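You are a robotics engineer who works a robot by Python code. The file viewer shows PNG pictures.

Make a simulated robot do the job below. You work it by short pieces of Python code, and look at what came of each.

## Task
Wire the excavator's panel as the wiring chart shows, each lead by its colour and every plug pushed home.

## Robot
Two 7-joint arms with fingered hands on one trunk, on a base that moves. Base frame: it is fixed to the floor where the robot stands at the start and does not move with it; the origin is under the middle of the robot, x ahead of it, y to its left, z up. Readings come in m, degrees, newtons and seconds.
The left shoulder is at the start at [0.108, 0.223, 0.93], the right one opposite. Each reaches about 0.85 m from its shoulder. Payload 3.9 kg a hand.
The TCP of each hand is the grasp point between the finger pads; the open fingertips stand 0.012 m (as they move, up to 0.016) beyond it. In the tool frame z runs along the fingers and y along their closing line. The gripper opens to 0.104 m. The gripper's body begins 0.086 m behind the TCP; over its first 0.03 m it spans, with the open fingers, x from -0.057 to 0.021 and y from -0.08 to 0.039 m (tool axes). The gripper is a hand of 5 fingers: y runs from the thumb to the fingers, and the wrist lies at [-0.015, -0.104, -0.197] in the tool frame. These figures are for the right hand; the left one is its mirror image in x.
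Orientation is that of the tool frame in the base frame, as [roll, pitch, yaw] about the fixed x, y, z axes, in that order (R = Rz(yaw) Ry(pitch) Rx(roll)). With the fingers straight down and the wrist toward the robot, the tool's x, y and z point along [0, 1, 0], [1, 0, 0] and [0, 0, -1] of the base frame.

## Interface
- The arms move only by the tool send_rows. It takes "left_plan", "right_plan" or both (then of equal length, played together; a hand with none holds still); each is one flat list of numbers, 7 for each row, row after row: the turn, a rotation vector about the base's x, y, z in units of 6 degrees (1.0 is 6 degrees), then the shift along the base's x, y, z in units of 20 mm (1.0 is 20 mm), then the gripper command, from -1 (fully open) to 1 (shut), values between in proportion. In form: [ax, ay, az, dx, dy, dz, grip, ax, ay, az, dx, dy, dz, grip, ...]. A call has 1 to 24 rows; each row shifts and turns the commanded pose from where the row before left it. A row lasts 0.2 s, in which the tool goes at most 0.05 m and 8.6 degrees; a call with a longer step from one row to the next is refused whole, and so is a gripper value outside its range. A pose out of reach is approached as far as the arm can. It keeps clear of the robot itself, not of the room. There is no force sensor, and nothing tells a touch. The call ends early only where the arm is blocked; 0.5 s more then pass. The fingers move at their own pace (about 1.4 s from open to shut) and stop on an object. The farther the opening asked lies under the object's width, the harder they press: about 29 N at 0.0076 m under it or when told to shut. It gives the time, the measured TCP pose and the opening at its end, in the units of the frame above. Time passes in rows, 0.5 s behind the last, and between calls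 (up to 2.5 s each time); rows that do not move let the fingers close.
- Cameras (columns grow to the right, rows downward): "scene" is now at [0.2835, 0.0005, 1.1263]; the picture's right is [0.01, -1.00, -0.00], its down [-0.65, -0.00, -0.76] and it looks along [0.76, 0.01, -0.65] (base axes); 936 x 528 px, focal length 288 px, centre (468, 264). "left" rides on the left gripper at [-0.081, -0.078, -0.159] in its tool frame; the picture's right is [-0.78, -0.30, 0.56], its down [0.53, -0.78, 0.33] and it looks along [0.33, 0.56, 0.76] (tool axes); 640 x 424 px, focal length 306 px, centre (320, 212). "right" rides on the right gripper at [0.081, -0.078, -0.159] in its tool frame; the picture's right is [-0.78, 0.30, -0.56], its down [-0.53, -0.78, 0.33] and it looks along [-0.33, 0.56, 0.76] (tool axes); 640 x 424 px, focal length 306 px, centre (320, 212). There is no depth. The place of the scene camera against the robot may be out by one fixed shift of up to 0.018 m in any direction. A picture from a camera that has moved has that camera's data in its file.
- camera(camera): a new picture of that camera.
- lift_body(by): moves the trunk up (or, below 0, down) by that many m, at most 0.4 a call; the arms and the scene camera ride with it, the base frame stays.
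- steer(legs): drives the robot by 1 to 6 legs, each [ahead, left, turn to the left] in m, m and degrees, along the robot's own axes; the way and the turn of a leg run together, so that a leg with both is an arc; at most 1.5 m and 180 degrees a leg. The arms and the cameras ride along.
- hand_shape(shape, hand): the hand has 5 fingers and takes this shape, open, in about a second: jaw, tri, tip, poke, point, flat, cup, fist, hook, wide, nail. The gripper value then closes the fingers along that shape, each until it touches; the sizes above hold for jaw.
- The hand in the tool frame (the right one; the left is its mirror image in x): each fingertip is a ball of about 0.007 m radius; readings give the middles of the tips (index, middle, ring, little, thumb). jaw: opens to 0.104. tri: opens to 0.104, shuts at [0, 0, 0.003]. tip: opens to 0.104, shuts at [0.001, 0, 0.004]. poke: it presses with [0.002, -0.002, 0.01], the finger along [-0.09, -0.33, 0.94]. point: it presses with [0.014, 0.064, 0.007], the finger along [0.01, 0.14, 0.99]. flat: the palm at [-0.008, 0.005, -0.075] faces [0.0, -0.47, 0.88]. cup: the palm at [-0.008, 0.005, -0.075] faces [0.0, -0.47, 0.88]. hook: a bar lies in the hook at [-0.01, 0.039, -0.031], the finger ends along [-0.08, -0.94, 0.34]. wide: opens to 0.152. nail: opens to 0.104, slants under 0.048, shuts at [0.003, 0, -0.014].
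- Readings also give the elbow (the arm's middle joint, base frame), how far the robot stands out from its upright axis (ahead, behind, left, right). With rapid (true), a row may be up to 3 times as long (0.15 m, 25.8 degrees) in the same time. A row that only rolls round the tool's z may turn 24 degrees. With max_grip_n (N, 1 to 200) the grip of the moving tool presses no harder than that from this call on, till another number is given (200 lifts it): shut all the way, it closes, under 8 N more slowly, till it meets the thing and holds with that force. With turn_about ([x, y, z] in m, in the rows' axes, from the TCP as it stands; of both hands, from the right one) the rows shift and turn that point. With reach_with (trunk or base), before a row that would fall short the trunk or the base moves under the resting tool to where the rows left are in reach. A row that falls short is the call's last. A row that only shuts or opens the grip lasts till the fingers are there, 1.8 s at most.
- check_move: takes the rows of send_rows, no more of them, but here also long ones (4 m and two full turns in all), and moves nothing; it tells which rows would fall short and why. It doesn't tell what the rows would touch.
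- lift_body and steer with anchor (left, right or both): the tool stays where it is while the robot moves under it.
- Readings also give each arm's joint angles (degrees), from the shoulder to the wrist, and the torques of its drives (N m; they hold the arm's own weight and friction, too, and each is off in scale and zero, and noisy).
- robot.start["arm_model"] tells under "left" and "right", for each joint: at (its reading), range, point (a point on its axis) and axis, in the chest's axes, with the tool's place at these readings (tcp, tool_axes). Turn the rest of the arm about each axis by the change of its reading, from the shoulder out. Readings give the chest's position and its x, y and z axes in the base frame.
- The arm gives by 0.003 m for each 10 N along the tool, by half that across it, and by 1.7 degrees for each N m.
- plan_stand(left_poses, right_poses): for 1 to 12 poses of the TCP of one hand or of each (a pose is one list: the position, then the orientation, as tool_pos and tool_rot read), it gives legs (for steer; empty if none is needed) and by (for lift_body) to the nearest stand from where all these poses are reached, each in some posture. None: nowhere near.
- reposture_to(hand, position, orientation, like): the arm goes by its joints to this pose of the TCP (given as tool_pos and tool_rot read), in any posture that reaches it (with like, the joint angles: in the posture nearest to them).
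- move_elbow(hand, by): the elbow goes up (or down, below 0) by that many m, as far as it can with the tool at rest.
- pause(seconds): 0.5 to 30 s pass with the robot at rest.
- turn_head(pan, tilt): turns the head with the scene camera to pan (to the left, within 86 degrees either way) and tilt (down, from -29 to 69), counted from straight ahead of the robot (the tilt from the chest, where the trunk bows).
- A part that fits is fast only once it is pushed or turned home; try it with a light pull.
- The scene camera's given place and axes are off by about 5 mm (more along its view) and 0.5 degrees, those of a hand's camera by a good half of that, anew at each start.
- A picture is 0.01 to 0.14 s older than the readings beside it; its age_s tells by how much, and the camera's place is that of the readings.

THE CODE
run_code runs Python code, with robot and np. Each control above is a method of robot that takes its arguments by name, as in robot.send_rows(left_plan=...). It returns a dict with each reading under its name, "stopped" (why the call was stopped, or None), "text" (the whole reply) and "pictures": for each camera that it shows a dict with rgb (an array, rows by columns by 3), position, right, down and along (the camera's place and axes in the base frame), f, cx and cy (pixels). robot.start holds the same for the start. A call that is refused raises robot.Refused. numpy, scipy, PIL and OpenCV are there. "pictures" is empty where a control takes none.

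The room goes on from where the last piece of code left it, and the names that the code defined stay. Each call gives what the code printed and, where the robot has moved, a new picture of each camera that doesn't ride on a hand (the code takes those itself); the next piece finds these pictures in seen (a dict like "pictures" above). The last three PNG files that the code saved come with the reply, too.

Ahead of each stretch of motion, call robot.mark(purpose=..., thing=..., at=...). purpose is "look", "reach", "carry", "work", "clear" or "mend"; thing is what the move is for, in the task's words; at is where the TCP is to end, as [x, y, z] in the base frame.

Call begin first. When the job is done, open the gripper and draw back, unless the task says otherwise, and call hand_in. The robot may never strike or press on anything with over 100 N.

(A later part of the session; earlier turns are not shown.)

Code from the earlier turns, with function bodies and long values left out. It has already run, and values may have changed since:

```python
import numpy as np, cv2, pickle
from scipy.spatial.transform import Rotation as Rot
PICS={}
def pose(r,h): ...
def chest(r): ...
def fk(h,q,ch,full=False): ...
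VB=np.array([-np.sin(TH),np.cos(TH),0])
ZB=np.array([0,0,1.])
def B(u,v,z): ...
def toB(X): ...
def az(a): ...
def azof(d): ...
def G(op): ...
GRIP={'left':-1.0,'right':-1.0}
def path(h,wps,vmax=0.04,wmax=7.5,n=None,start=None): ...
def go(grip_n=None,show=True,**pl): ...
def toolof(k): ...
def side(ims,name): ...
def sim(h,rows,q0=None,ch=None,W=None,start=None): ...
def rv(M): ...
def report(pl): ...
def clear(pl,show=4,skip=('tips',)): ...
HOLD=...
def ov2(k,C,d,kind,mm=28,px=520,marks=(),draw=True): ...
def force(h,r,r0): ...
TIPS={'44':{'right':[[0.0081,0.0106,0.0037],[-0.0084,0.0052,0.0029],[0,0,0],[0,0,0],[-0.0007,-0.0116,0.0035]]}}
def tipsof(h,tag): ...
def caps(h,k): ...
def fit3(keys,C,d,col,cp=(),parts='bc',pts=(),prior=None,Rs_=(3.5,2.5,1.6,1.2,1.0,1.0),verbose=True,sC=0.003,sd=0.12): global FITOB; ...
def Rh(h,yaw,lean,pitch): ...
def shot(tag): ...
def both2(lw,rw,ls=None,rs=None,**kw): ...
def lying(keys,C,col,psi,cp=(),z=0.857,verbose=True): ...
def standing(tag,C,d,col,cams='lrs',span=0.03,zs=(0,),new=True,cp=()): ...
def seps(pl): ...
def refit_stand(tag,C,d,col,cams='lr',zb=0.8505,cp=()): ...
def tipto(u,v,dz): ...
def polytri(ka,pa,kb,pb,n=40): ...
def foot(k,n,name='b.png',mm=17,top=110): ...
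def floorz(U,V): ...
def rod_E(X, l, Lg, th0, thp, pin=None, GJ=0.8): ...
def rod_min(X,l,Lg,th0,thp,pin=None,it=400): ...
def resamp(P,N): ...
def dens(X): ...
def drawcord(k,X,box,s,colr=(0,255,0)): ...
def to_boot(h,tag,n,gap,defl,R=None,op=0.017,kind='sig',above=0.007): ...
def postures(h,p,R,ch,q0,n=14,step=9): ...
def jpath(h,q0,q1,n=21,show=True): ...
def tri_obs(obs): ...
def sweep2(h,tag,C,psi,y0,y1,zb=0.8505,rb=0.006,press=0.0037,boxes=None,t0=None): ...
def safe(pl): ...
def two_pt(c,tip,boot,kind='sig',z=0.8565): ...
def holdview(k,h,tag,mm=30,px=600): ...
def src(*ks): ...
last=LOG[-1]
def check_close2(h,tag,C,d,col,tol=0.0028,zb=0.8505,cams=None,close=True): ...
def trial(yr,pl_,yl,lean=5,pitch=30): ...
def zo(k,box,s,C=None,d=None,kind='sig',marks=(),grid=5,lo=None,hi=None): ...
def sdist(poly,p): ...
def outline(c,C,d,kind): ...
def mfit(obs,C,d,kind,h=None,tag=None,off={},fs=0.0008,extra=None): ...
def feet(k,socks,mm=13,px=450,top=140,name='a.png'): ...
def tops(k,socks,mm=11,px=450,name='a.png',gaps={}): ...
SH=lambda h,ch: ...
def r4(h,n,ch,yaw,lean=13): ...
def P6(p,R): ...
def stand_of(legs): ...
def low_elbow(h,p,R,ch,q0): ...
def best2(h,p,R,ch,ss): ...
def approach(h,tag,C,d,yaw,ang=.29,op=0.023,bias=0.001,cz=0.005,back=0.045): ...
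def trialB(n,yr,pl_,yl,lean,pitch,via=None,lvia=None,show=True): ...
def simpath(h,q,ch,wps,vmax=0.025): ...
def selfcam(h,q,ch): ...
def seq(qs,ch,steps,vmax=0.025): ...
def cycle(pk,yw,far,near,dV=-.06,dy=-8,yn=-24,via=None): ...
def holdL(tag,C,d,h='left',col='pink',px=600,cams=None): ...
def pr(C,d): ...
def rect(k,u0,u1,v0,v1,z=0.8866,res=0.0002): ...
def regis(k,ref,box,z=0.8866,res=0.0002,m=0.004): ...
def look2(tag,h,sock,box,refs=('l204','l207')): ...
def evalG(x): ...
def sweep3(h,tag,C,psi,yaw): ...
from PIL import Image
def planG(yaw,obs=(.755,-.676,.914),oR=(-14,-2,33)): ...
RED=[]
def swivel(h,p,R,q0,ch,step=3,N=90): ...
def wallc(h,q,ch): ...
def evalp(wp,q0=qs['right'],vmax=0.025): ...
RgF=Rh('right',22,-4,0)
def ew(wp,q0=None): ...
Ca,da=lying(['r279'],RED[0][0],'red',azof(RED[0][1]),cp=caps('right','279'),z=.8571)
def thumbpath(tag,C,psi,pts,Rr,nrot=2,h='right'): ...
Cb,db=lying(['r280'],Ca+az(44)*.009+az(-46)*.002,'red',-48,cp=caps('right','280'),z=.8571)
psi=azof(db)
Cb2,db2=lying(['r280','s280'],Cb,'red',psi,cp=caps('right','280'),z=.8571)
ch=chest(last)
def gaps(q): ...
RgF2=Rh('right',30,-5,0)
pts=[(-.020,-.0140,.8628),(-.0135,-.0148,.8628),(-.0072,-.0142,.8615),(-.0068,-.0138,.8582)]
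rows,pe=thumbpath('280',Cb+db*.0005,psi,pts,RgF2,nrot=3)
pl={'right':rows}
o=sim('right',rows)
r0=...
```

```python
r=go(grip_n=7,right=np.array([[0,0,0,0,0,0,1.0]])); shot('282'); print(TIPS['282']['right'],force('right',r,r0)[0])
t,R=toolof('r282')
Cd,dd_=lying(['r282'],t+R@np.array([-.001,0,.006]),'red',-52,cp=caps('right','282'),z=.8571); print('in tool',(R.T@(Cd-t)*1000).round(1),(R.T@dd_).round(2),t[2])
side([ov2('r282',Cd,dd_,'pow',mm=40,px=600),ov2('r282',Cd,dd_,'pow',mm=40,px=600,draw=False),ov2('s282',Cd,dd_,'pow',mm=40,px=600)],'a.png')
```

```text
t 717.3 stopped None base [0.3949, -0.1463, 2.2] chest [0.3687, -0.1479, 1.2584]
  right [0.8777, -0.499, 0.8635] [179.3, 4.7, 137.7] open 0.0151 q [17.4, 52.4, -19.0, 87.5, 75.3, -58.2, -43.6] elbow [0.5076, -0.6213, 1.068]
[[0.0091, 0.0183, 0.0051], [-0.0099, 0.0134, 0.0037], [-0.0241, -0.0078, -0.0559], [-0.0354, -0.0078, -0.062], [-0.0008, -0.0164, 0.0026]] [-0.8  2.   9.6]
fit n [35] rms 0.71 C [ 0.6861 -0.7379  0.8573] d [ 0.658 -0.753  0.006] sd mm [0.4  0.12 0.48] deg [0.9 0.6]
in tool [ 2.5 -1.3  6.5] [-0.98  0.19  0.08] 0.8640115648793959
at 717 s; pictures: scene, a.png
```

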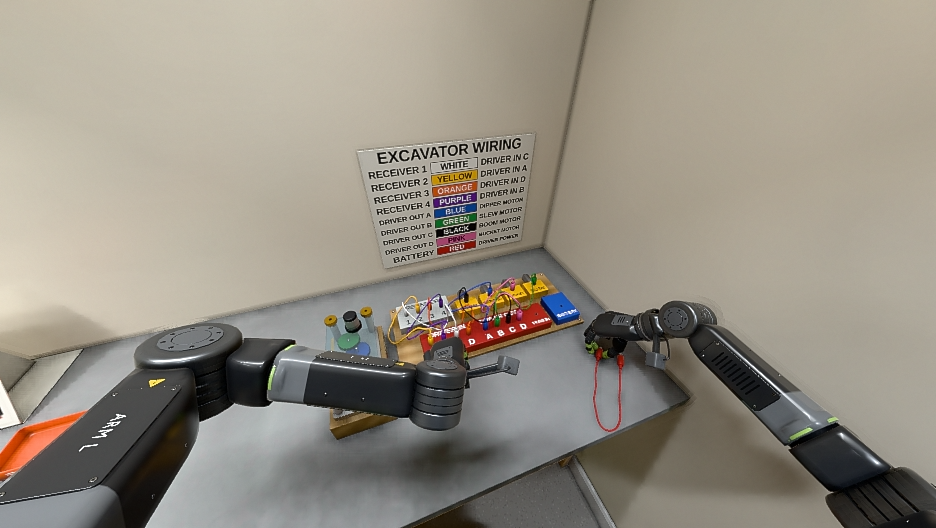

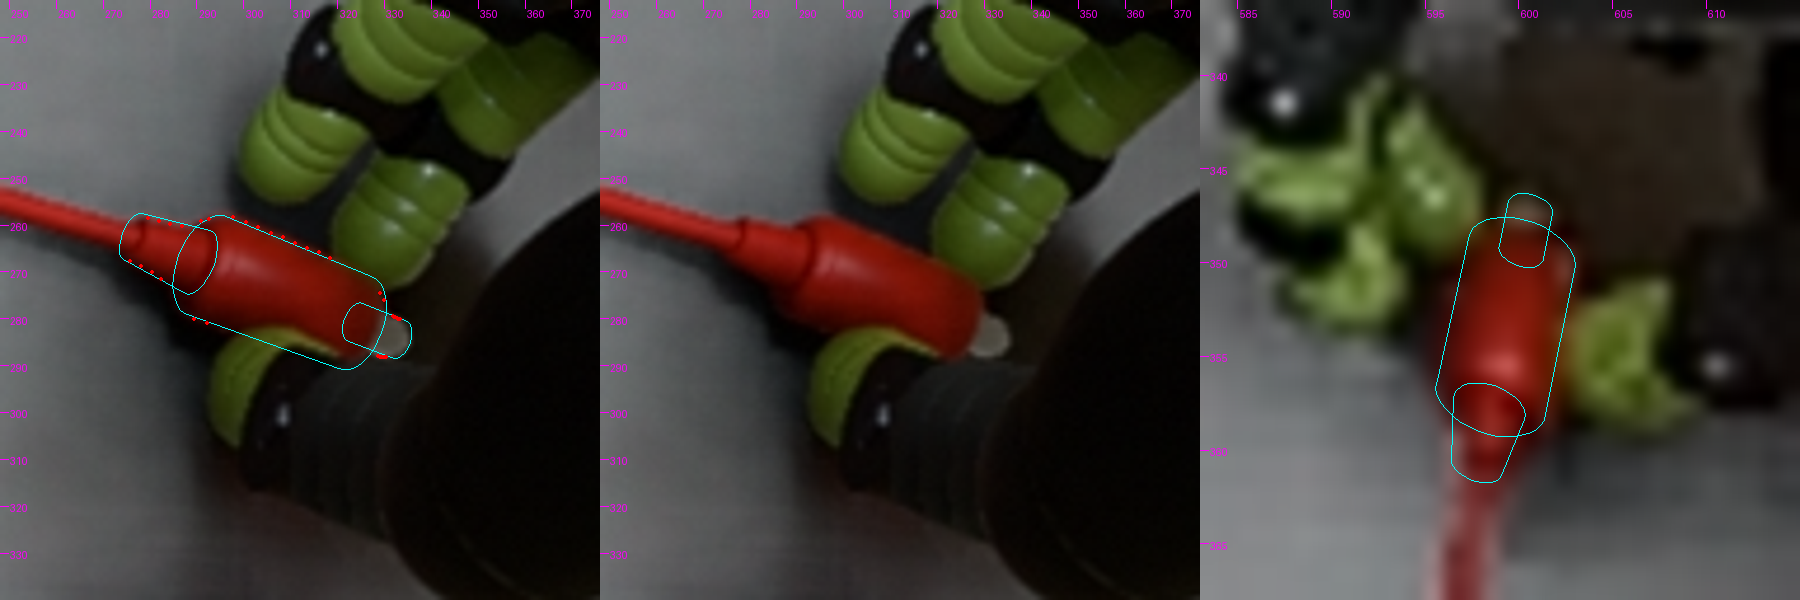

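```python
robot.mark(purpose='carry',thing='red lead',at=(pose(last,'right')[0]+ZB*0.012).tolist())
rows=np.zeros((5,7)); rows[:,6]=1; rows[:,5]=np.array([.002,.0018,.0022,.004,.007])/.02
r=go(grip_n=7,right=rows); shot('283'); print(TIPS['283']['right'],force('right',r,r0)[0])
t,R=toolof('r283'); TW=t+tipsof('right','283')[[0,1,4]]@R.T
Ce,de=fit3(['r283'],t+R@np.array([.002,0,.006]),R@np.array([-.99,.1,.08]),'red',caps('right','283'),parts='bcp',sd=0.3,prior=lambda C,d:(np.linalg.norm(np.cross(TW-C,d),axis=1)-0.0135)/np.array([.001,.003,.001]))
print('in tool',(R.T@(Ce-t)*1000).round(1),(R.T@de).round(2),t[2])
side([ov2('r283',Ce,de,'pow',mm=40,px=600),ov2('r283',Ce,de,'pow',mm=40,px=600,draw=False),ov2('s283',Ce,de,'pow',mm=40,px=600)],'a.png')
```

```text
t 719.0 stopped None base [0.3948, -0.1463, 2.2] chest [0.3678, -0.1507, 1.26]
  right [0.8754, -0.5009, 0.8752] [180.0, 4.7, 137.7] open 0.0103 q [17.7, 53.5, -18.8, 89.4, 75.0, -59.7, -41.5] elbow [0.5039, -0.6253, 1.0752]
[[0.0094, 0.0086, 0.0039], [-0.0096, 0.012, 0.0037], [-0.0247, -0.0069, -0.0634], [-0.0366, -0.0073, -0.0682], [-0.0003, -0.0139, 0.0024]] [-3.3  0.8  1.2]
fit n [21] rms 0.81 C [ 0.6844 -0.7375  0.8686] d [ 0.736 -0.67  -0.099] sd mm [0.87 0.12 1.12] deg [1.  0.9]
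in tool [ 3.1 -1.4  5.8] [-0.94  0.3   0.18] 0.8746206148190098
at 719 s; pictures: scene, a.png
```

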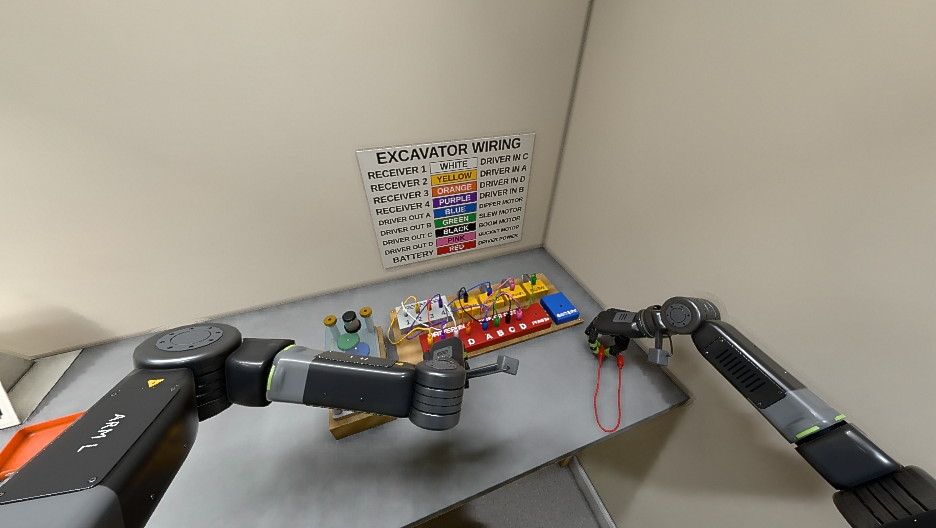

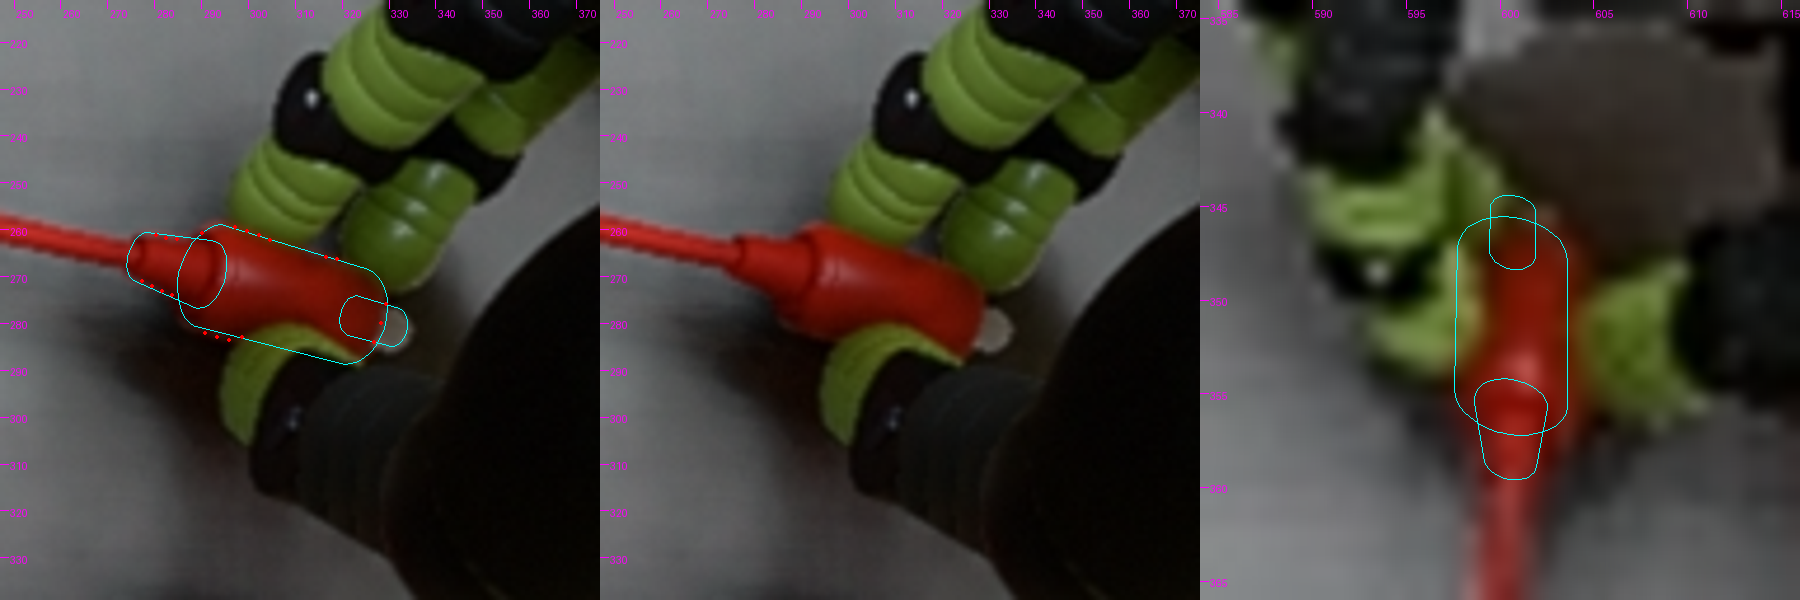

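```python
p0,R0=pose(last,'right'); Rtop=Rh('right',8,0,15); top=B(.69,-.535,1.199)
rw=[(p0+B(0,.012,.03),Rh('right',26,-5,0),1,0.014),(B(.683,-.68,.97),Rh('right',15,-2,3),1),(B(.685,-.61,1.09),Rh('right',8,0,9),1),(B(.69,-.55,1.20),Rtop,1),(B(.69,-.535,1.226),Rtop,1,0.012),(top,Rtop,1,0.008)]
lw=[(B(.715,-.385,.902),Rh('left',-5,13,4),G(.026))]
pl=both2(lw,rw,vmax=0.024); o=sim('right',pl['right']); print([gaps(x[0])[0] for x in o[:14:2]])
if safe(pl):
    robot.mark(purpose='carry',thing='red lead: hang the free plug upright',at=top.tolist())
    r=go(grip_n=7,**pl); shot('284'); print(TIPS['284']['right'])
    Image.fromarray(np.hstack([PICS['l284']['rgb'],PICS['r284']['rgb']])).save('b.png')
```

```text
left 24 q [  67.   20. -101.  114.   19.  -87.  117.] elbow end [ 0.7  -0.04  1.13] minV -0.037 minZ 1.135 wrist [ 0.6  -0.32  1.08] err 0.0 margin 27.0
right 24 q [ 56.  43. -23. 133.  59. -99.  35.] elbow end [ 0.43 -0.74  1.14] minV -0.763 minZ 1.076 wrist [ 0.54 -0.57  1.36] err 0.0 margin 11.0
[(-0.005, 'r:wallR', 0, 'wrist'), (0.063, 'l:pIB', 23, 'fing'), (0.066, 'l:pIA', 22, 'fing'), (0.066, 'l:pIC', 22, 'fing'), (0.074, 'r:bench', 0, 'mcp')]
[[np.float64(0.036), np.float64(0.021)], [np.float64(0.032), np.float64(0.042)], [np.float64(0.029), np.float64(0.075)], [np.float64(0.027), np.float64(0.104)], [np.float64(0.026), np.float64(0.127)], [np.float64(0.025), np.float64(0.15)], [np.float64(0.026), np.float64(0.173)]]
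elbow near wall
every row is in reach
left fingertips at the last pose, as now bent (base frame): [[0.82, -0.16, 0.902], [0.816, -0.143, 0.898], [0.78, -0.121, 0.951], [0.776, -0.109, 0.954], [0.778, -0.16, 0.898]]
right fingertips at the last pose, as now bent (base frame): [[0.824, -0.292, 1.197], [0.835, -0.307,
at 719 s; pictures: scene
```

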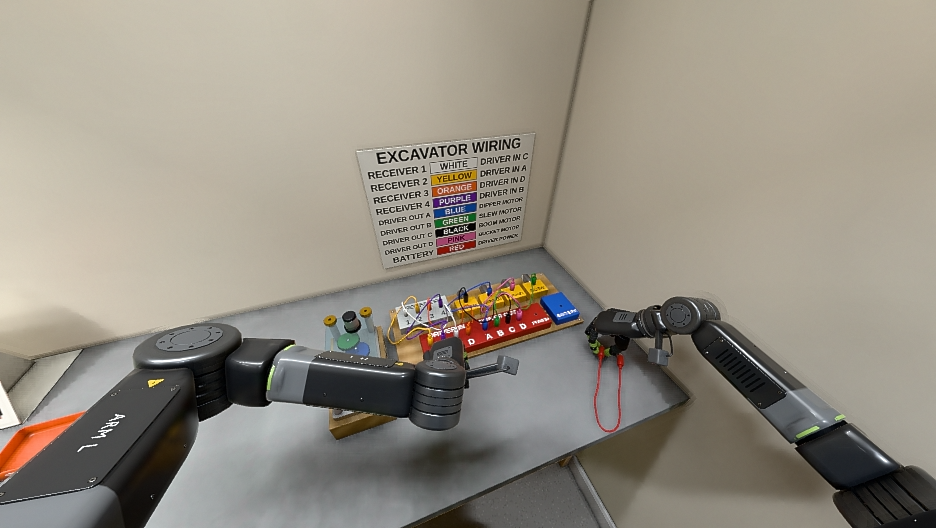

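```python
top=B(.695,-.53,1.199)
rw=[(p0+B(0.002,.014,.028),Rh('right',26,-5,0),1,0.014),(B(.695,-.665,.96),Rh('right',13,-2,2),1),(B(.70,-.59,1.085),Rh('right',7,0,8),1),(B(.697,-.54,1.20),Rtop,1),(B(.695,-.53,1.226),Rtop,1,0.012),(top,Rtop,1,0.008)]
pl=both2(lw,rw,vmax=0.024); o=sim('right',pl['right']); print([gaps(x[0])[0] for x in o[:14:2]])
if safe(pl):
    robot.mark(purpose='carry',thing='red lead: hang the free plug upright',at=top.tolist())
    r=go(grip_n=7,**pl); shot('284'); print(TIPS['284']['right'])
    Image.fromarray(np.hstack([PICS['l284']['rgb'],PICS['r284']['rgb']])).save('b.png')
```

```text
left 24 q [  67.   20. -101.  114.   19.  -87.  117.] elbow end [ 0.7  -0.04  1.13] minV -0.037 minZ 1.135 wrist [ 0.6  -0.32  1.08] err 0.0 margin 27.0
right 24 q [  56.   39.  -22.  132.   56. -101.   34.] elbow end [ 0.45 -0.73  1.13] minV -0.754 minZ 1.076 wrist [ 0.54 -0.56  1.36] err 0.0 margin 10.0
[(-0.004, 'r:wallR', 0, 'wrist'), (0.063, 'l:pIB', 23, 'fing'), (0.066, 'l:pIA', 22, 'fing'), (0.066, 'l:pIC', 22, 'fing'), (0.074, 'r:bench', 0, 'mcp')]
[[np.float64(0.036), np.float64(0.021)], [np.float64(0.033), np.float64(0.046)], [np.float64(0.034), np.float64(0.089)], [np.float64(0.037), np.float64(0.124)], [np.float64(0.038), np.float64(0.148)], [np.float64(0.039), np.float64(0.17)], [np.float64(0.041), np.float64(0.191)]]
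safe
t 724.3 stopped None base [0.3949, -0.1463, 2.2] chest [0.3689, -0.1498, 1.2585]
  left [0.7984, -0.1546, 0.9017] [175.5, 13.2, 101.5] open 0.0238 q [67.6, 19.3, -101.6, 113.8, 19.4, -86.6, 117.4] elbow [0.6845, 0.1766, 1.1355]
  right [0.8217, -0.2972, 1.1978] [165.0, 0.1, 115.4] open 0.0093 q [59.2, 45.0, -27.2, 132.2, 59.2, -95.9, 37.2] elbow [0.6394, -0.5875, 1.1517]
[[0.0094, 0.0086, 0.0039], [-0.0077, 0.0109, 0.0031], [-0.0259, -0.004, -0.0641], [-0.0365, -0.0051, -0.0697], [0.0002, -0.0141, 0.0029]]
at 724 s; pictures: scene, b.png
```

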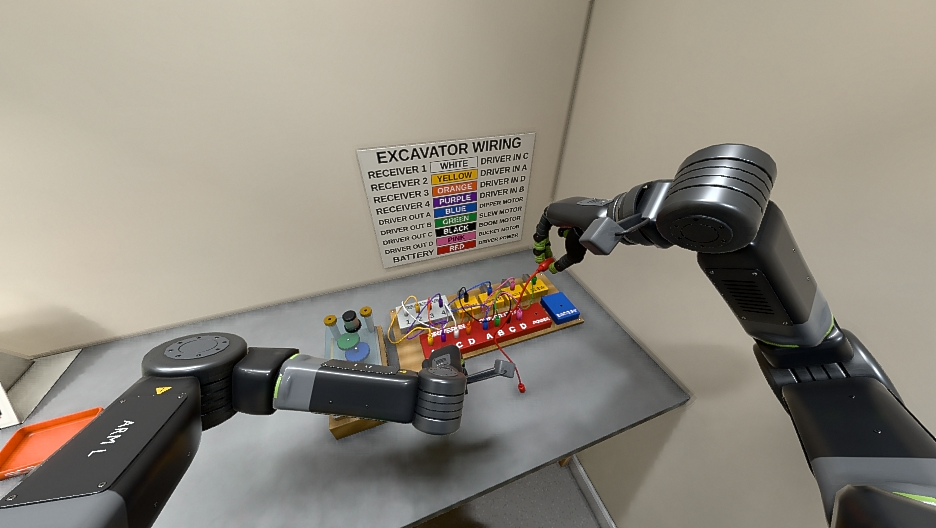

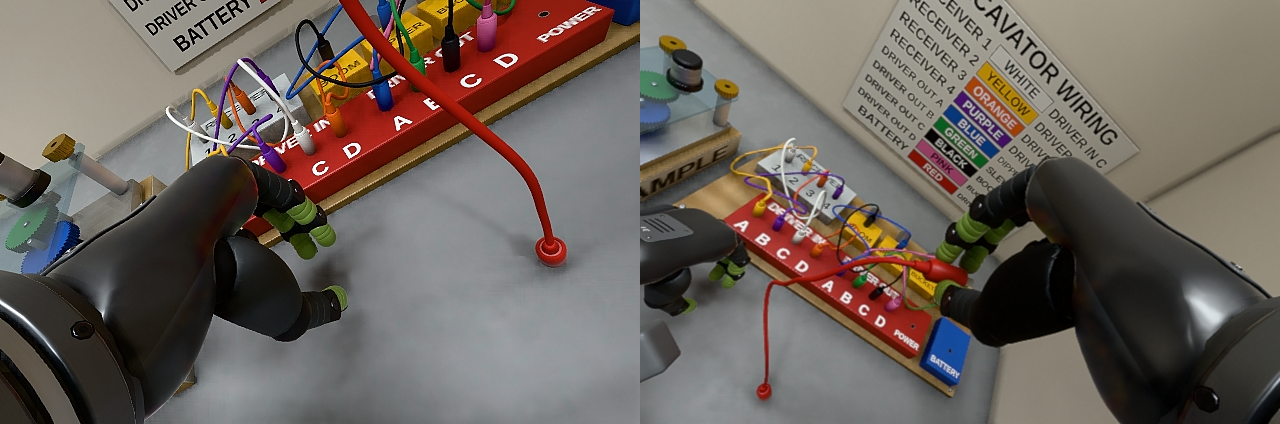

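```python
X=tri_obs([('l284',551,251),('r284',124,391),('s284',522,388)])
Cs2,ds2=standing('284',X,B(0.1,-0.4,-0.9)/np.linalg.norm([.1,.4,.9]),'red',new=False,span=0.008)
t,R=toolof('r284'); TW=t+tipsof('right','284')[[0,1,4]]@R.T
Ce,de=fit3(['r284','s284'],t+R@np.array([.003,-.001,.007]),R@np.array([-.95,.2,-.2]),'red',caps('right','284'),parts='bcp',sd=0.3,prior=lambda C,d:(np.linalg.norm(np.cross(TW-C,d),axis=1)-0.0128)/np.array([.001,.003,.001]))
print('in tool',(R.T@(Ce-t)*1000).round(1),(R.T@de).round(2))
side([ov2('r284',Ce,de,'pow',mm=40,px=600),ov2('r284',Ce,de,'pow',mm=40,px=600,draw=False),ov2('s284',Ce,de,'pow',mm=40,px=600)],'b.png')
```

```text
[ 0.6679 -0.508   0.874 ] [('l284', [0.82, 0.32]), ('r284', [0.21, 0.55]), ('s284', [-0.46, -0.18])]
coarse 2.89 [ 0.6679 -0.508   0.874 ] [ 0.11 -0.27 -0.96]
fit n [29, 35, 35] rms 1.02 C [ 0.6682 -0.5083  0.8723] d [ 0.049 -0.295 -0.954] sd mm [0.1  0.13 0.44] deg [0.3 0.3]
tip z 0.8511 tilt 17.4
fit n [30, 38] rms 1.05 C [ 0.6895 -0.5226  1.1973] d [ 0.254 -0.96   0.121] sd mm [0.69 0.2  0.67] deg [1.4 0.6]
in tool [ 8.2 -5.2 -0.1] [-0.99  0.15 -0.08]
at 724 s; pictures: a.png, b.png
```

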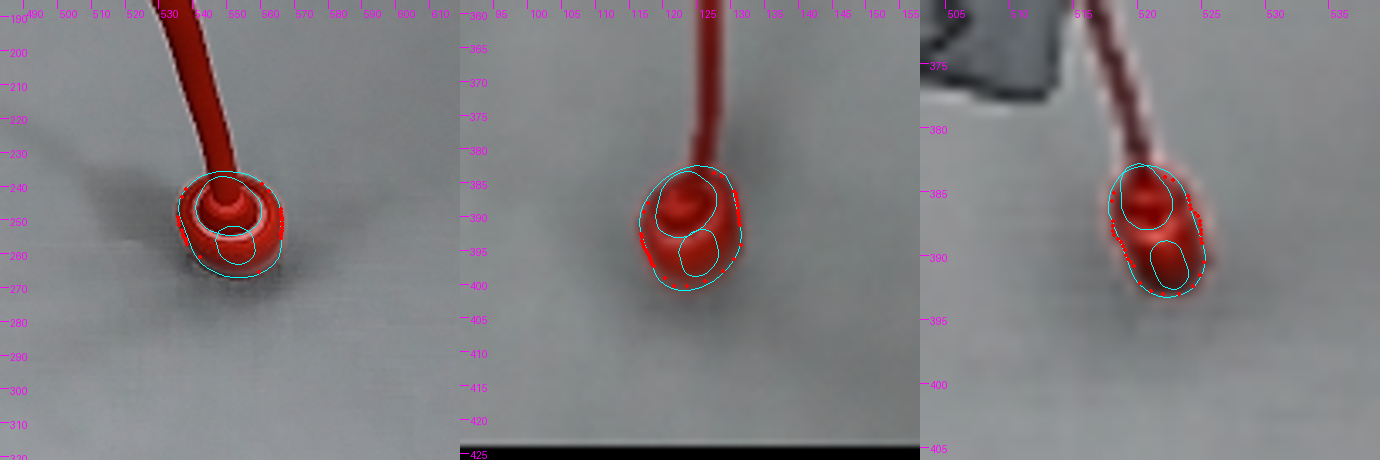

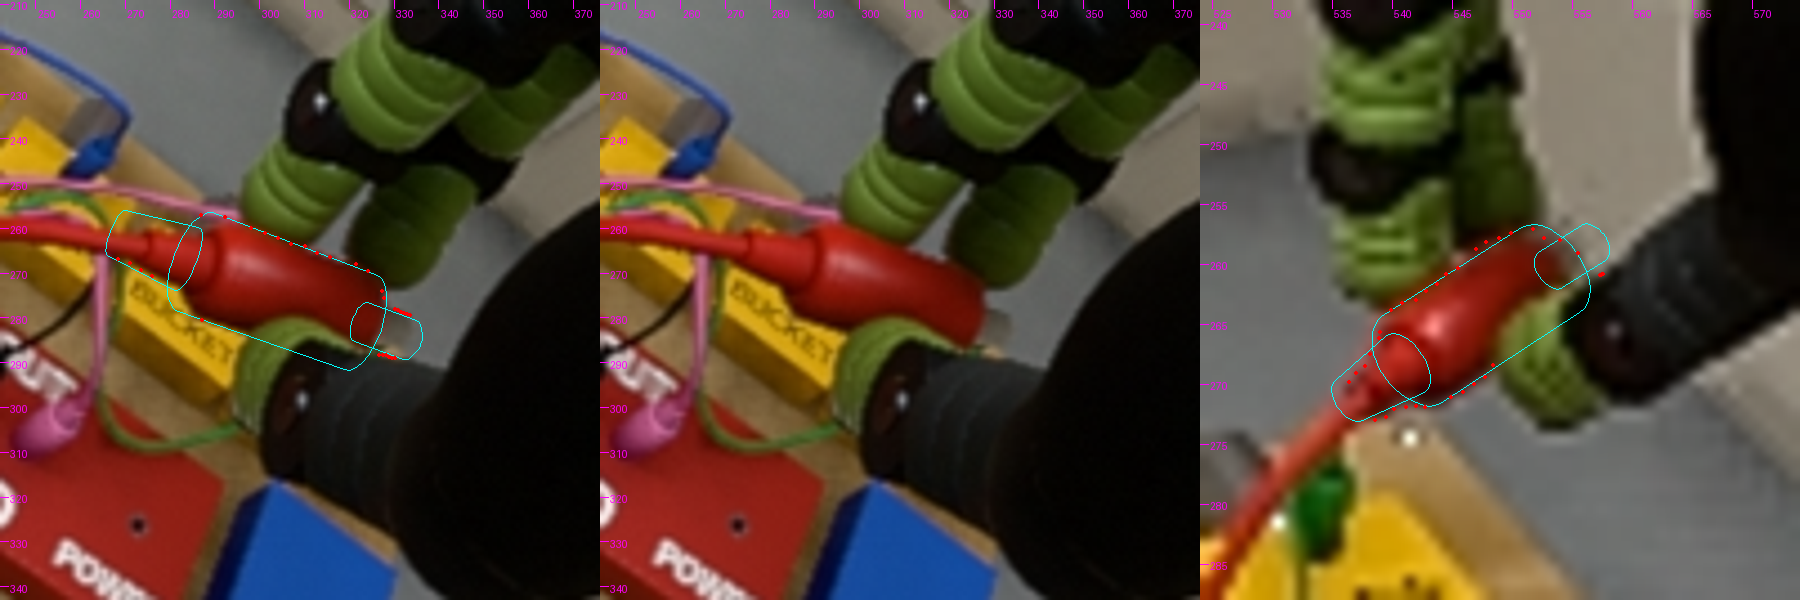

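```python
pb=[(126,382),(127,350),(126,320),(127,295),(133,284),(150,281),(175,276),(200,268),(230,261),(260,260)]
polytri('l284',[(547,225),(540,197),(528,175),(500,145),(465,115),(430,90),(395,62),(365,25),(346,2)],'r284',pb)
polytri('s284',[(517,374),(512,364),(503,352),(499,342),(503,332),(512,320),(519,302),(524,285),(532,275)],'r284',pb)
Image.fromarray(PICS['s284']['rgb']).crop((460,240,600,400)).resize((840,960),Image.BICUBIC).save('a.png')
Image.fromarray(PICS['r284']['rgb']).crop((90,230,350,410)).resize((1300,900),Image.BICUBIC).save('b.png')
```

```text
(547, 225) [[0.6695, -0.4983, 0.0271]]
(540, 197) [[0.6703, -0.4893, 0.0592]]
(528, 175) [[0.6724, -0.4829, 0.0773]]
(500, 145) [[0.677, -0.4738, 0.0967]]
(465, 115) [[0.6819, -0.4648, 0.1129]]
(430, 90) []
(395, 62) [[0.9119, -0.5408, -0.0182]]
(365, 25) [[0.7322, -0.4596, 0.1272]]
(346, 2) [[0.708, -0.4482, 0.148]]
(517, 374) [[0.6713, -0.4916, 0.0471]]
(512, 364) [[0.6757, -0.4786, 0.0838]]
(503, 352) [[0.6844, -0.4602, 0.1212]]
(499, 342) [[0.6863, -0.4504, 0.1542]]
(503, 332) [[0.6747, -0.4492, 0.1969]]
(512, 320) [[0.6569, -0.4517, 0.246]]
(519, 302) [[0.6688, -0.4675, 0.268]]
(524, 285) [[0.6917, -0.4878, 0.277]]
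(532, 275) [[0.6906, -0.4988, 0.2954]]
at 724 s; pictures: a.png, b.png
```

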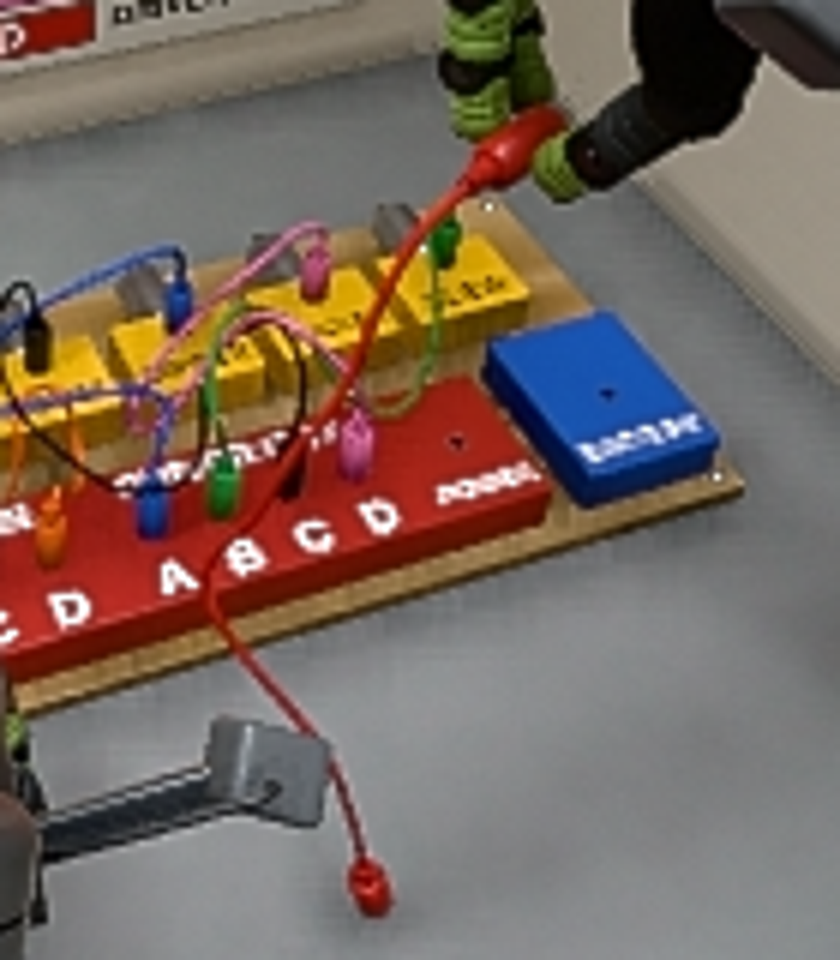

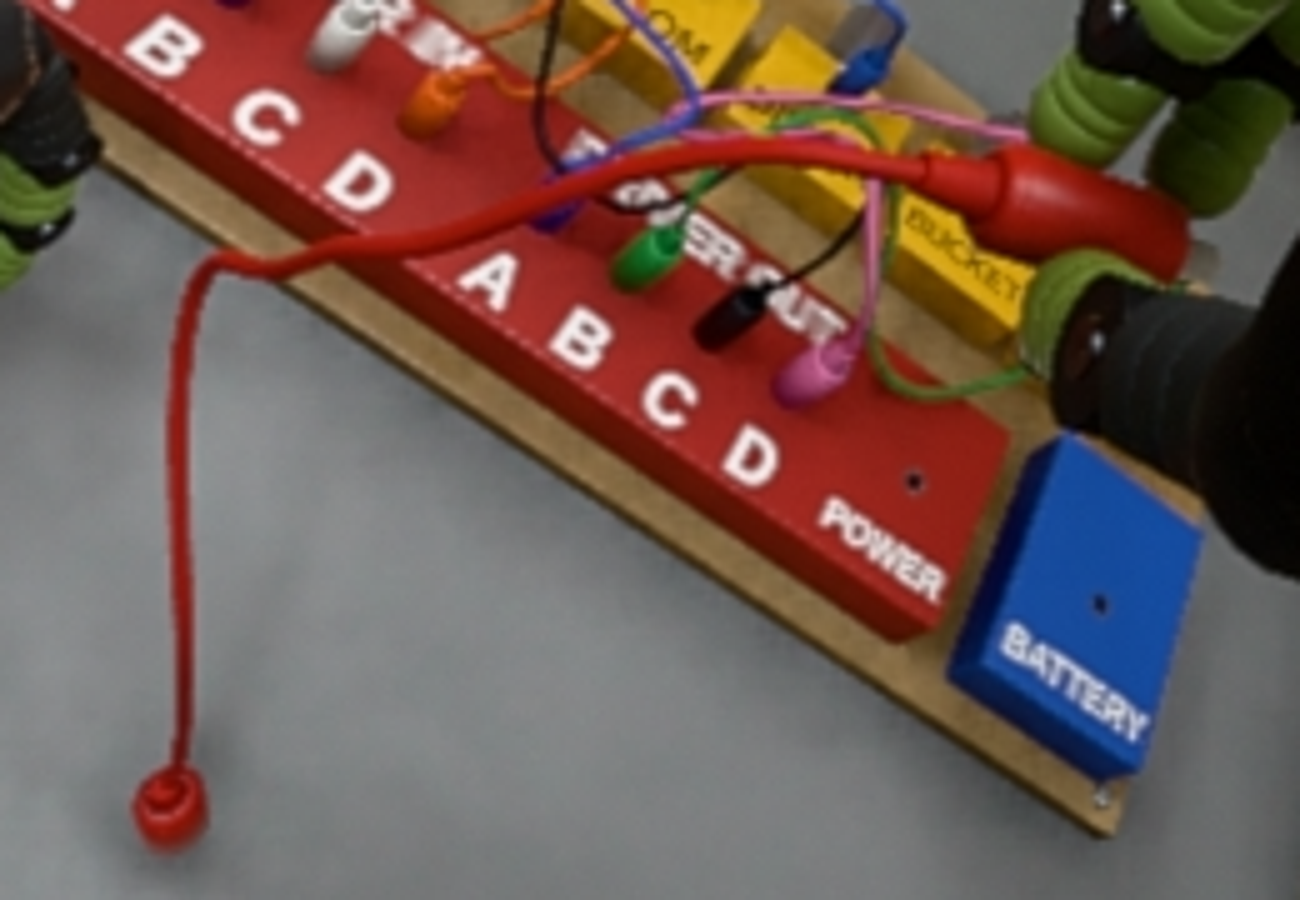

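```python
Cs2,ds2=refit_stand('284',Cs2,ds2,'red',cams='lr')
for yaw in (-20,-8,5):
    rows,tg,Rg=approach('left','284',Cs2,ds2,yaw,ang=.36,cz=.007,bias=0,back=.05)
    # cord points against the hand at the end pose
    cord=np.array([B(.6695,-.4983,.9137),B(.6703,-.4893,.9458),B(.6724,-.4829,.9639),B(.677,-.4738,.9833),B(.6819,-.4648,.9995),B(.6863,-.4504,1.041),B(.675,-.449,1.083)])
    print(((cord-tg)@Rg*1000).round().tolist()); print()
```

```text
fit n [29, 34] rms 1.2 C [ 0.6682 -0.5083  0.8723] d [ 0.048 -0.295 -0.954] sd mm [0.08 0.1  0.34] deg [0.3 0.3]
in-hand dir [ 0.36 -0.08  0.93]
left 10 q [  56.   13. -104.  102.  -10.  -61.  129.] elbow end [ 0.67 -0.06  1.07] minV -0.064 minZ 1.074 wrist [ 0.57 -0.34  1.  ] err 0.0 margin 30.0
[(0.048, 'l:bench', 9, 'mcp2'), (0.051, 'l:gear', 7, 'fa3'), (0.065, 'l:pIB', 0, 'fing'), (0.065, 'l:pIC', 0, 'fing')]
target [ 0.6678 -0.5046  0.8783] z axis [-0.   -0.62 -0.78]
[[-16.0, 8.0, -32.0], [-27.0, 13.0, -62.0], [-33.0, 17.0, -80.0], [-36.0, 23.0, -101.0], [-37.0, 28.0, -120.0], [-49.0, 38.0, -161.0], [-76.0, 36.0, -195.0]]

in-hand dir [ 0.36 -0.08  0.93]
left 9 q [  55.    9. -104.  102.   -8.  -73.  136.] elbow end [ 0.66 -0.09  1.07] minV -0.086 minZ 1.066 wrist [ 0.55 -0.36  1.01] err 0.0 margin 30.0
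[(0.042, 'l:gear', 8, 'elbow'), (0.046, 'l:bench', 8, 'mcp2'), (0.069, 'l:pIB', 0, 'fing'), (0.07, 'l:pIC', 0, 'fing')]
target [ 0.6674 -0.5046  0.8783] z axis [ 0.07 -0.62 -0.78]
[[-16.0, 7.0, -31.0], [-29.0, 12.0, -62.0], [-34.0, 17.0, -80.0], [-38.0, 24.0, -100.0], [-40.0, 30.0, -118.0], [-54.0, 40.0, -159.0], [-80.0, 35.0, -193.0]]

in-hand dir [ 0.36 -0.08  0.93]
left 10 q [  53.    4. -102.  100.   -5.  -84.  142.] elbow end [ 0.65 -0.11  1.06] minV -0.111 minZ 1.058 wrist [ 0.53 -0.39  1.01] err 0.0 margin 27.0
[(0.035, 'l:gear', 9, 'elbow'), (0.045, 'l:bench', 9, 'mcp2'), (0.071, 'l:pIB', 0, 'fing'), (0.072, 'l:pIC', 0, 'fing')]
target [ 0.6671 -0.5048  0.8783] z axis [ 0.15 -0.61 -0.78]
[[-17.0, 7.0, -31.0], [-30.0, 12.0, -61.0], [-36.0, 16.0, -79.0], [-41.0, 24.0, -99.0], [-44.0, 31.0, -116.0], [-59.0, 41.0, -157.0], [-83.0, 34.0, -192.0]]
at 724 s; pictures: a.png
```

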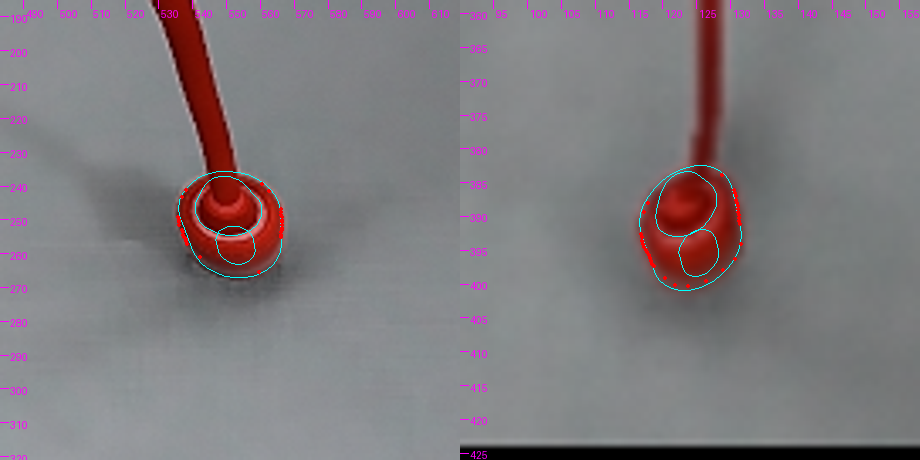

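```python
rows,tg,Rg=approach('left','284',Cs2,ds2,-12,ang=.36,cz=.007,bias=0,back=.05)
pl={'left':rows}
if safe(pl):
    robot.mark(purpose='reach',thing='red lead, free plug',at=tg.tolist())
    r=go(**pl)
    ok,Cc,dc=check_close2('left','285',Cs2,ds2,'red',close=False); print(ok,TIPS['285'])
    Image.fromarray(np.hstack([PICS['l285']['rgb'],PICS['r285']['rgb']])).save('b.png')
```

```text
in-hand dir [ 0.36 -0.08  0.93]
left 9 q [  55.   10. -104.  102.   -9.  -69.  133.] elbow end [ 0.67 -0.08  1.07] minV -0.079 minZ 1.069 wrist [ 0.56 -0.35  1.  ] err 0.0 margin 30.0
[(0.046, 'l:gear', 8, 'elbow'), (0.047, 'l:bench', 8, 'mcp2'), (0.068, 'l:pIB', 0, 'fing'), (0.068, 'l:pIC', 0, 'fing')]
target [ 0.6676 -0.5046  0.8783] z axis [ 0.05 -0.63 -0.78]
safe
t 726.6 stopped None base [0.3949, -0.1463, 2.2] chest [0.3692, -0.1505, 1.2594]
  left [0.7882, -0.2829, 0.8786] [167.4, 36.8, 90.8] open 0.0238 q [54.8, 10.4, -103.3, 101.9, -8.7, -68.5, 132.9] elbow [0.6615, 0.1263, 1.0652]
fit n [30] rms 1.04 C [ 0.6678 -0.5085  0.872 ] d [ 0.071 -0.291 -0.954] sd mm [0.45 0.1  0.6 ] deg [0.4 0.8]
at the fingertips [0.2 0.1] centre z 0.0074 [ 0.36 -0.05  0.93]
True {'left': [[-0.0087, 0.0193, 0.0038], [0.0095, 0.0197, 0.0032], [0.026, -0.0064, -0.0556], [0.0358, -0.0086, -0.0621], [0.0004, -0.0206, 0.003]], 'right': [[0.0094, 0.0086, 0.0039], [-0.0077, 0.0109, 0.0031], [-0.0259, -0.004, -0.0641], [-0.0365, -0.0051, -0.0697], [0.0002, -0.0141, 0.0029]]}
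at 727 s; pictures: scene, a.png, b.png
```

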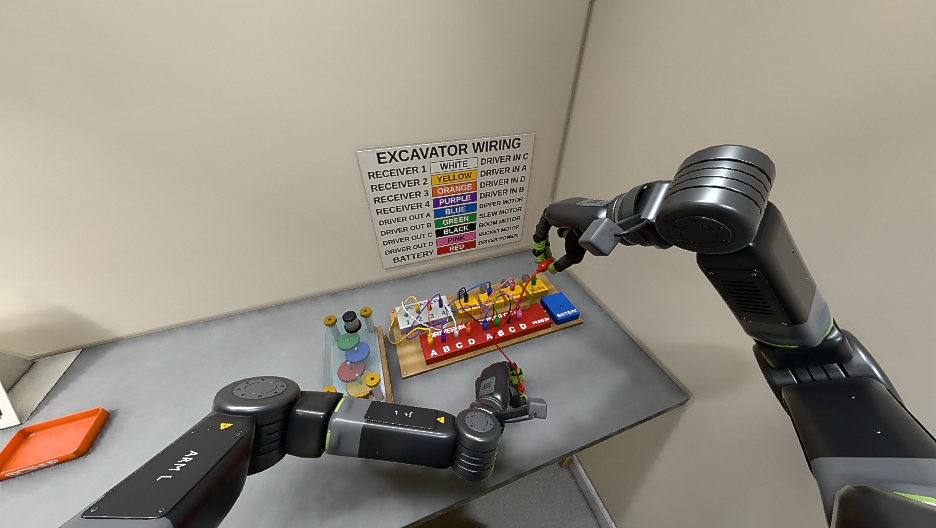

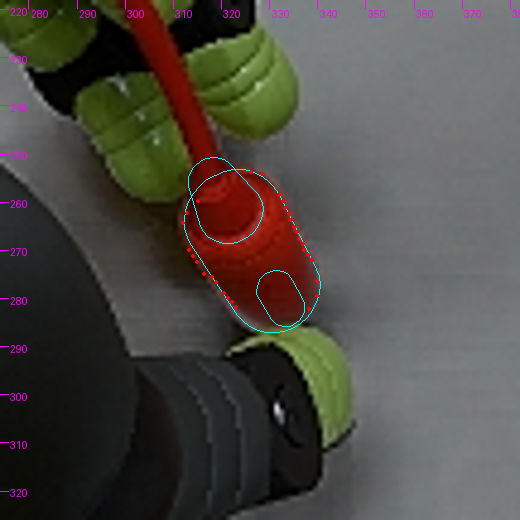

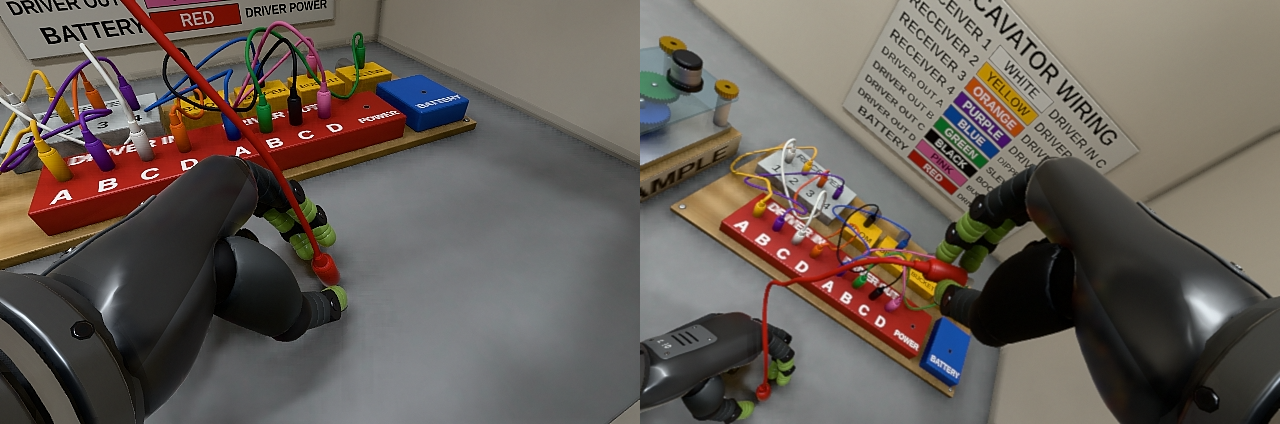

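```python
r=go(grip_n=9,left=np.array([[0,0,0,0,0,0,1.0]])); print(np.array(r['left_fingertips'])[[0,1,4]].tolist())
Cl,dl=holdL('286',Cc,dc,col='red')
t,R=toolof('l286'); HOLD['left']=(R.T@(Cl-t),R.T@dl)
feet('l285',['IA','IB','IC','ID','OA','OB','OC','OD'],px=225,name='b.png')
```

```text
t 728.5 stopped None base [0.3949, -0.1463, 2.2] chest [0.3692, -0.1504, 1.2594]
  left [0.7881, -0.2824, 0.8783] [167.4, 36.8, 90.8] open 0.0096 q [54.8, 10.5, -103.4, 102.0, -8.8, -68.5, 132.9] elbow [0.6615, 0.1263, 1.0652]
[[-0.0096, 0.0109, 0.0037], [0.0092, 0.0113, 0.0033], [-0.0004, -0.011, 0.0026]]
fit n [24] rms 0.69 C [ 0.6688 -0.507   0.8755] d [ 0.144 -0.311 -0.94 ] sd mm [0.62 0.22 1.06] deg [0.7 2.1]
in tool [0.6 1.2 3.8] [0.36 0.03 0.93]
at 729 s; pictures: scene, a.png, b.png
```

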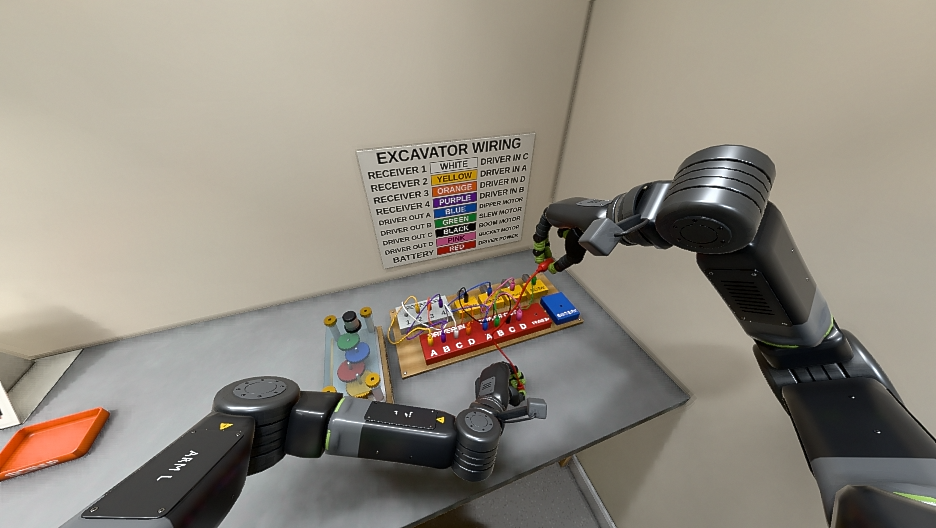

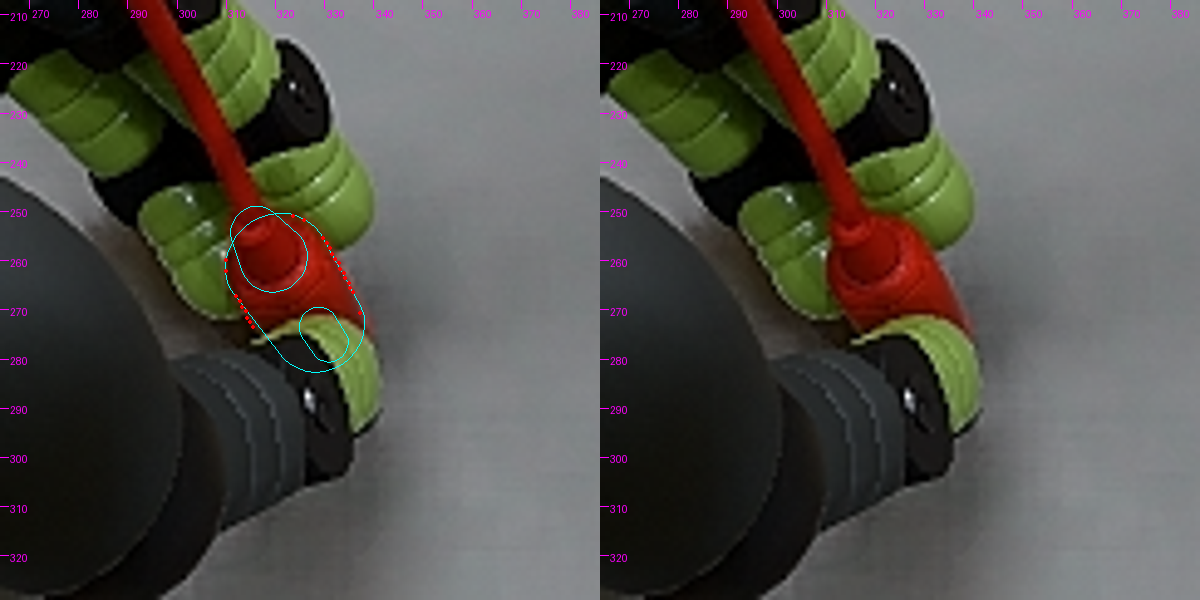

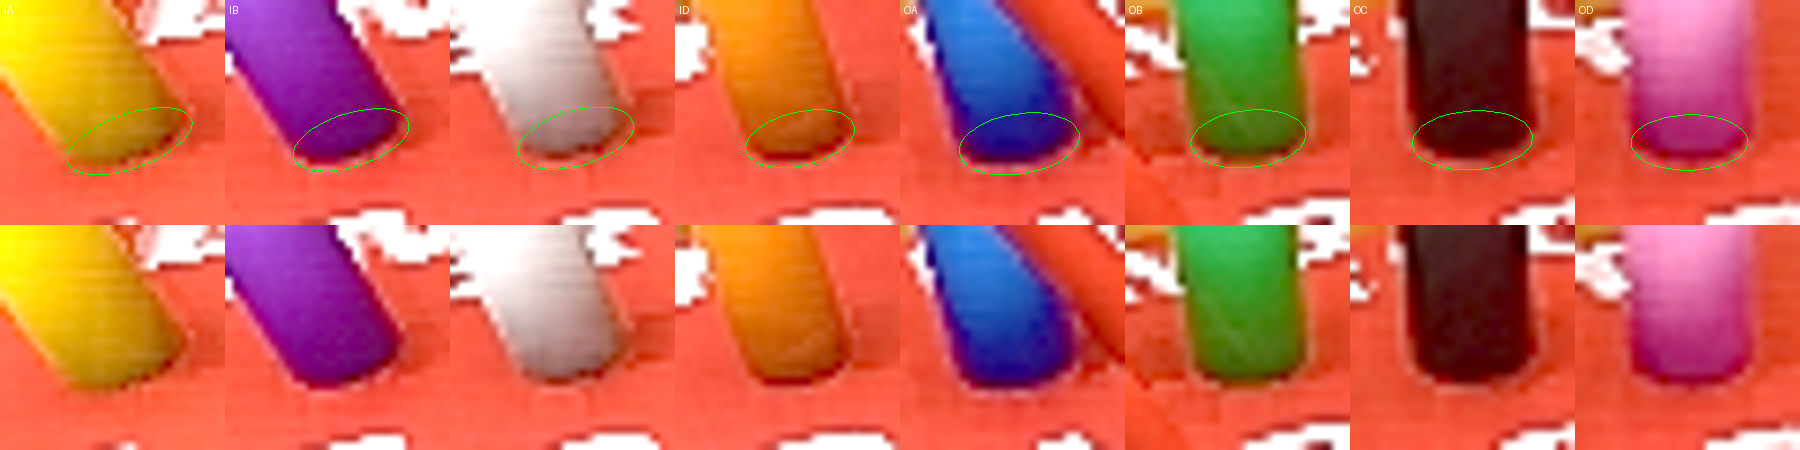

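```python
ch=chest(last); qs={h:np.array(last[h+'_joint angles'],float) for h in('left','right')}
def seesaw(ln=30,ly=-14):
    lw=[(B(.672,-.475,.915),Rh('left',-12,32,3),1,0.016),(B(.69,-.40,1.0),Rh('left',-13,22,6),1),(B(.70,-.385,1.08),Rh('left',ly,12,9),1),(B(.70,-.425,1.145),Rh('left',ly,6,12),1)]
    rw=[(B(.70,-.56,1.16),Rh('right',4,4,12),1),(B(.712,-.60,1.06),Rh('right',-2,12,7),1),(B(.712,-.585,.96),Rh('right',-6,22,4),1),(B(.705,-.535,.897),Rh('right',-8,ln,3),1,0.016)]
    pl=both2(lw,rw,vmax=0.022); seps(pl); o=sim('right',pl['right']); print('gap',min(gaps(x[0])[0][0] for x in o)); return pl
pl=seesaw(); print(safe(pl))
```

```text
left 18 q [  96.   10.  -85.  119.   50. -103.  105.] elbow end [ 0.72 -0.1   1.3 ] minV -0.096 minZ 1.074 wrist [ 0.57 -0.36  1.31] err 0.0 margin 12.0
right 18 q [  9.  43. -23. 112.  50. -51.  33.] elbow end [ 0.28 -0.7   1.02] minV -0.764 minZ 1.02 wrist [ 0.58 -0.63  1.06] err 0.0 margin 12.0
[(0.013, 'r:wallR', 4, 'elbow'), (0.05, 'l:gear', 0, 'elbow'), (0.052, 'l:bench', 0, 'mcp2'), (0.068, 'r:pOC', 15, 'fing'), (0.068, 'r:pOD', 14, 'fing')]
sep [0.31, 0.29, 0.26, 0.24, 0.23, 0.21, 0.21, 0.2, 0.2, 0.2, 0.2, 0.22, 0.23, 0.24, 0.25, 0.26, 0.27, 0.27]
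zL [0.88, 0.89, 0.91, 0.92, 0.93, 0.95, 0.96, 0.98, 0.99, 1.01, 1.03, 1.05, 1.07, 1.09, 1.1, 1.12, 1.14, 1.14]
zR [1.19, 1.17, 1.15, 1.14, 1.12, 1.1, 1.07, 1.05, 1.03, 1.01, 0.99, 0.97, 0.95, 0.94, 0.92, 0.91, 0.9, 0.9]
gap 0.023
elbow near wall
every row is in reach
left fingertips at the last pose, as now bent (base frame): [[0.806, -0.204, 1.144], [0.804, -0.186, 1.142], [0.774, -0.166, 1.203], [0.771, -0.154, 1.207], [0.784, -0.196, 1.14]]
right fingertips at the last pose, as now bent (base frame): [[0.84, -0.289, 0.899], [0.847, -0.30
False
at 729 s; pictures: scene
```

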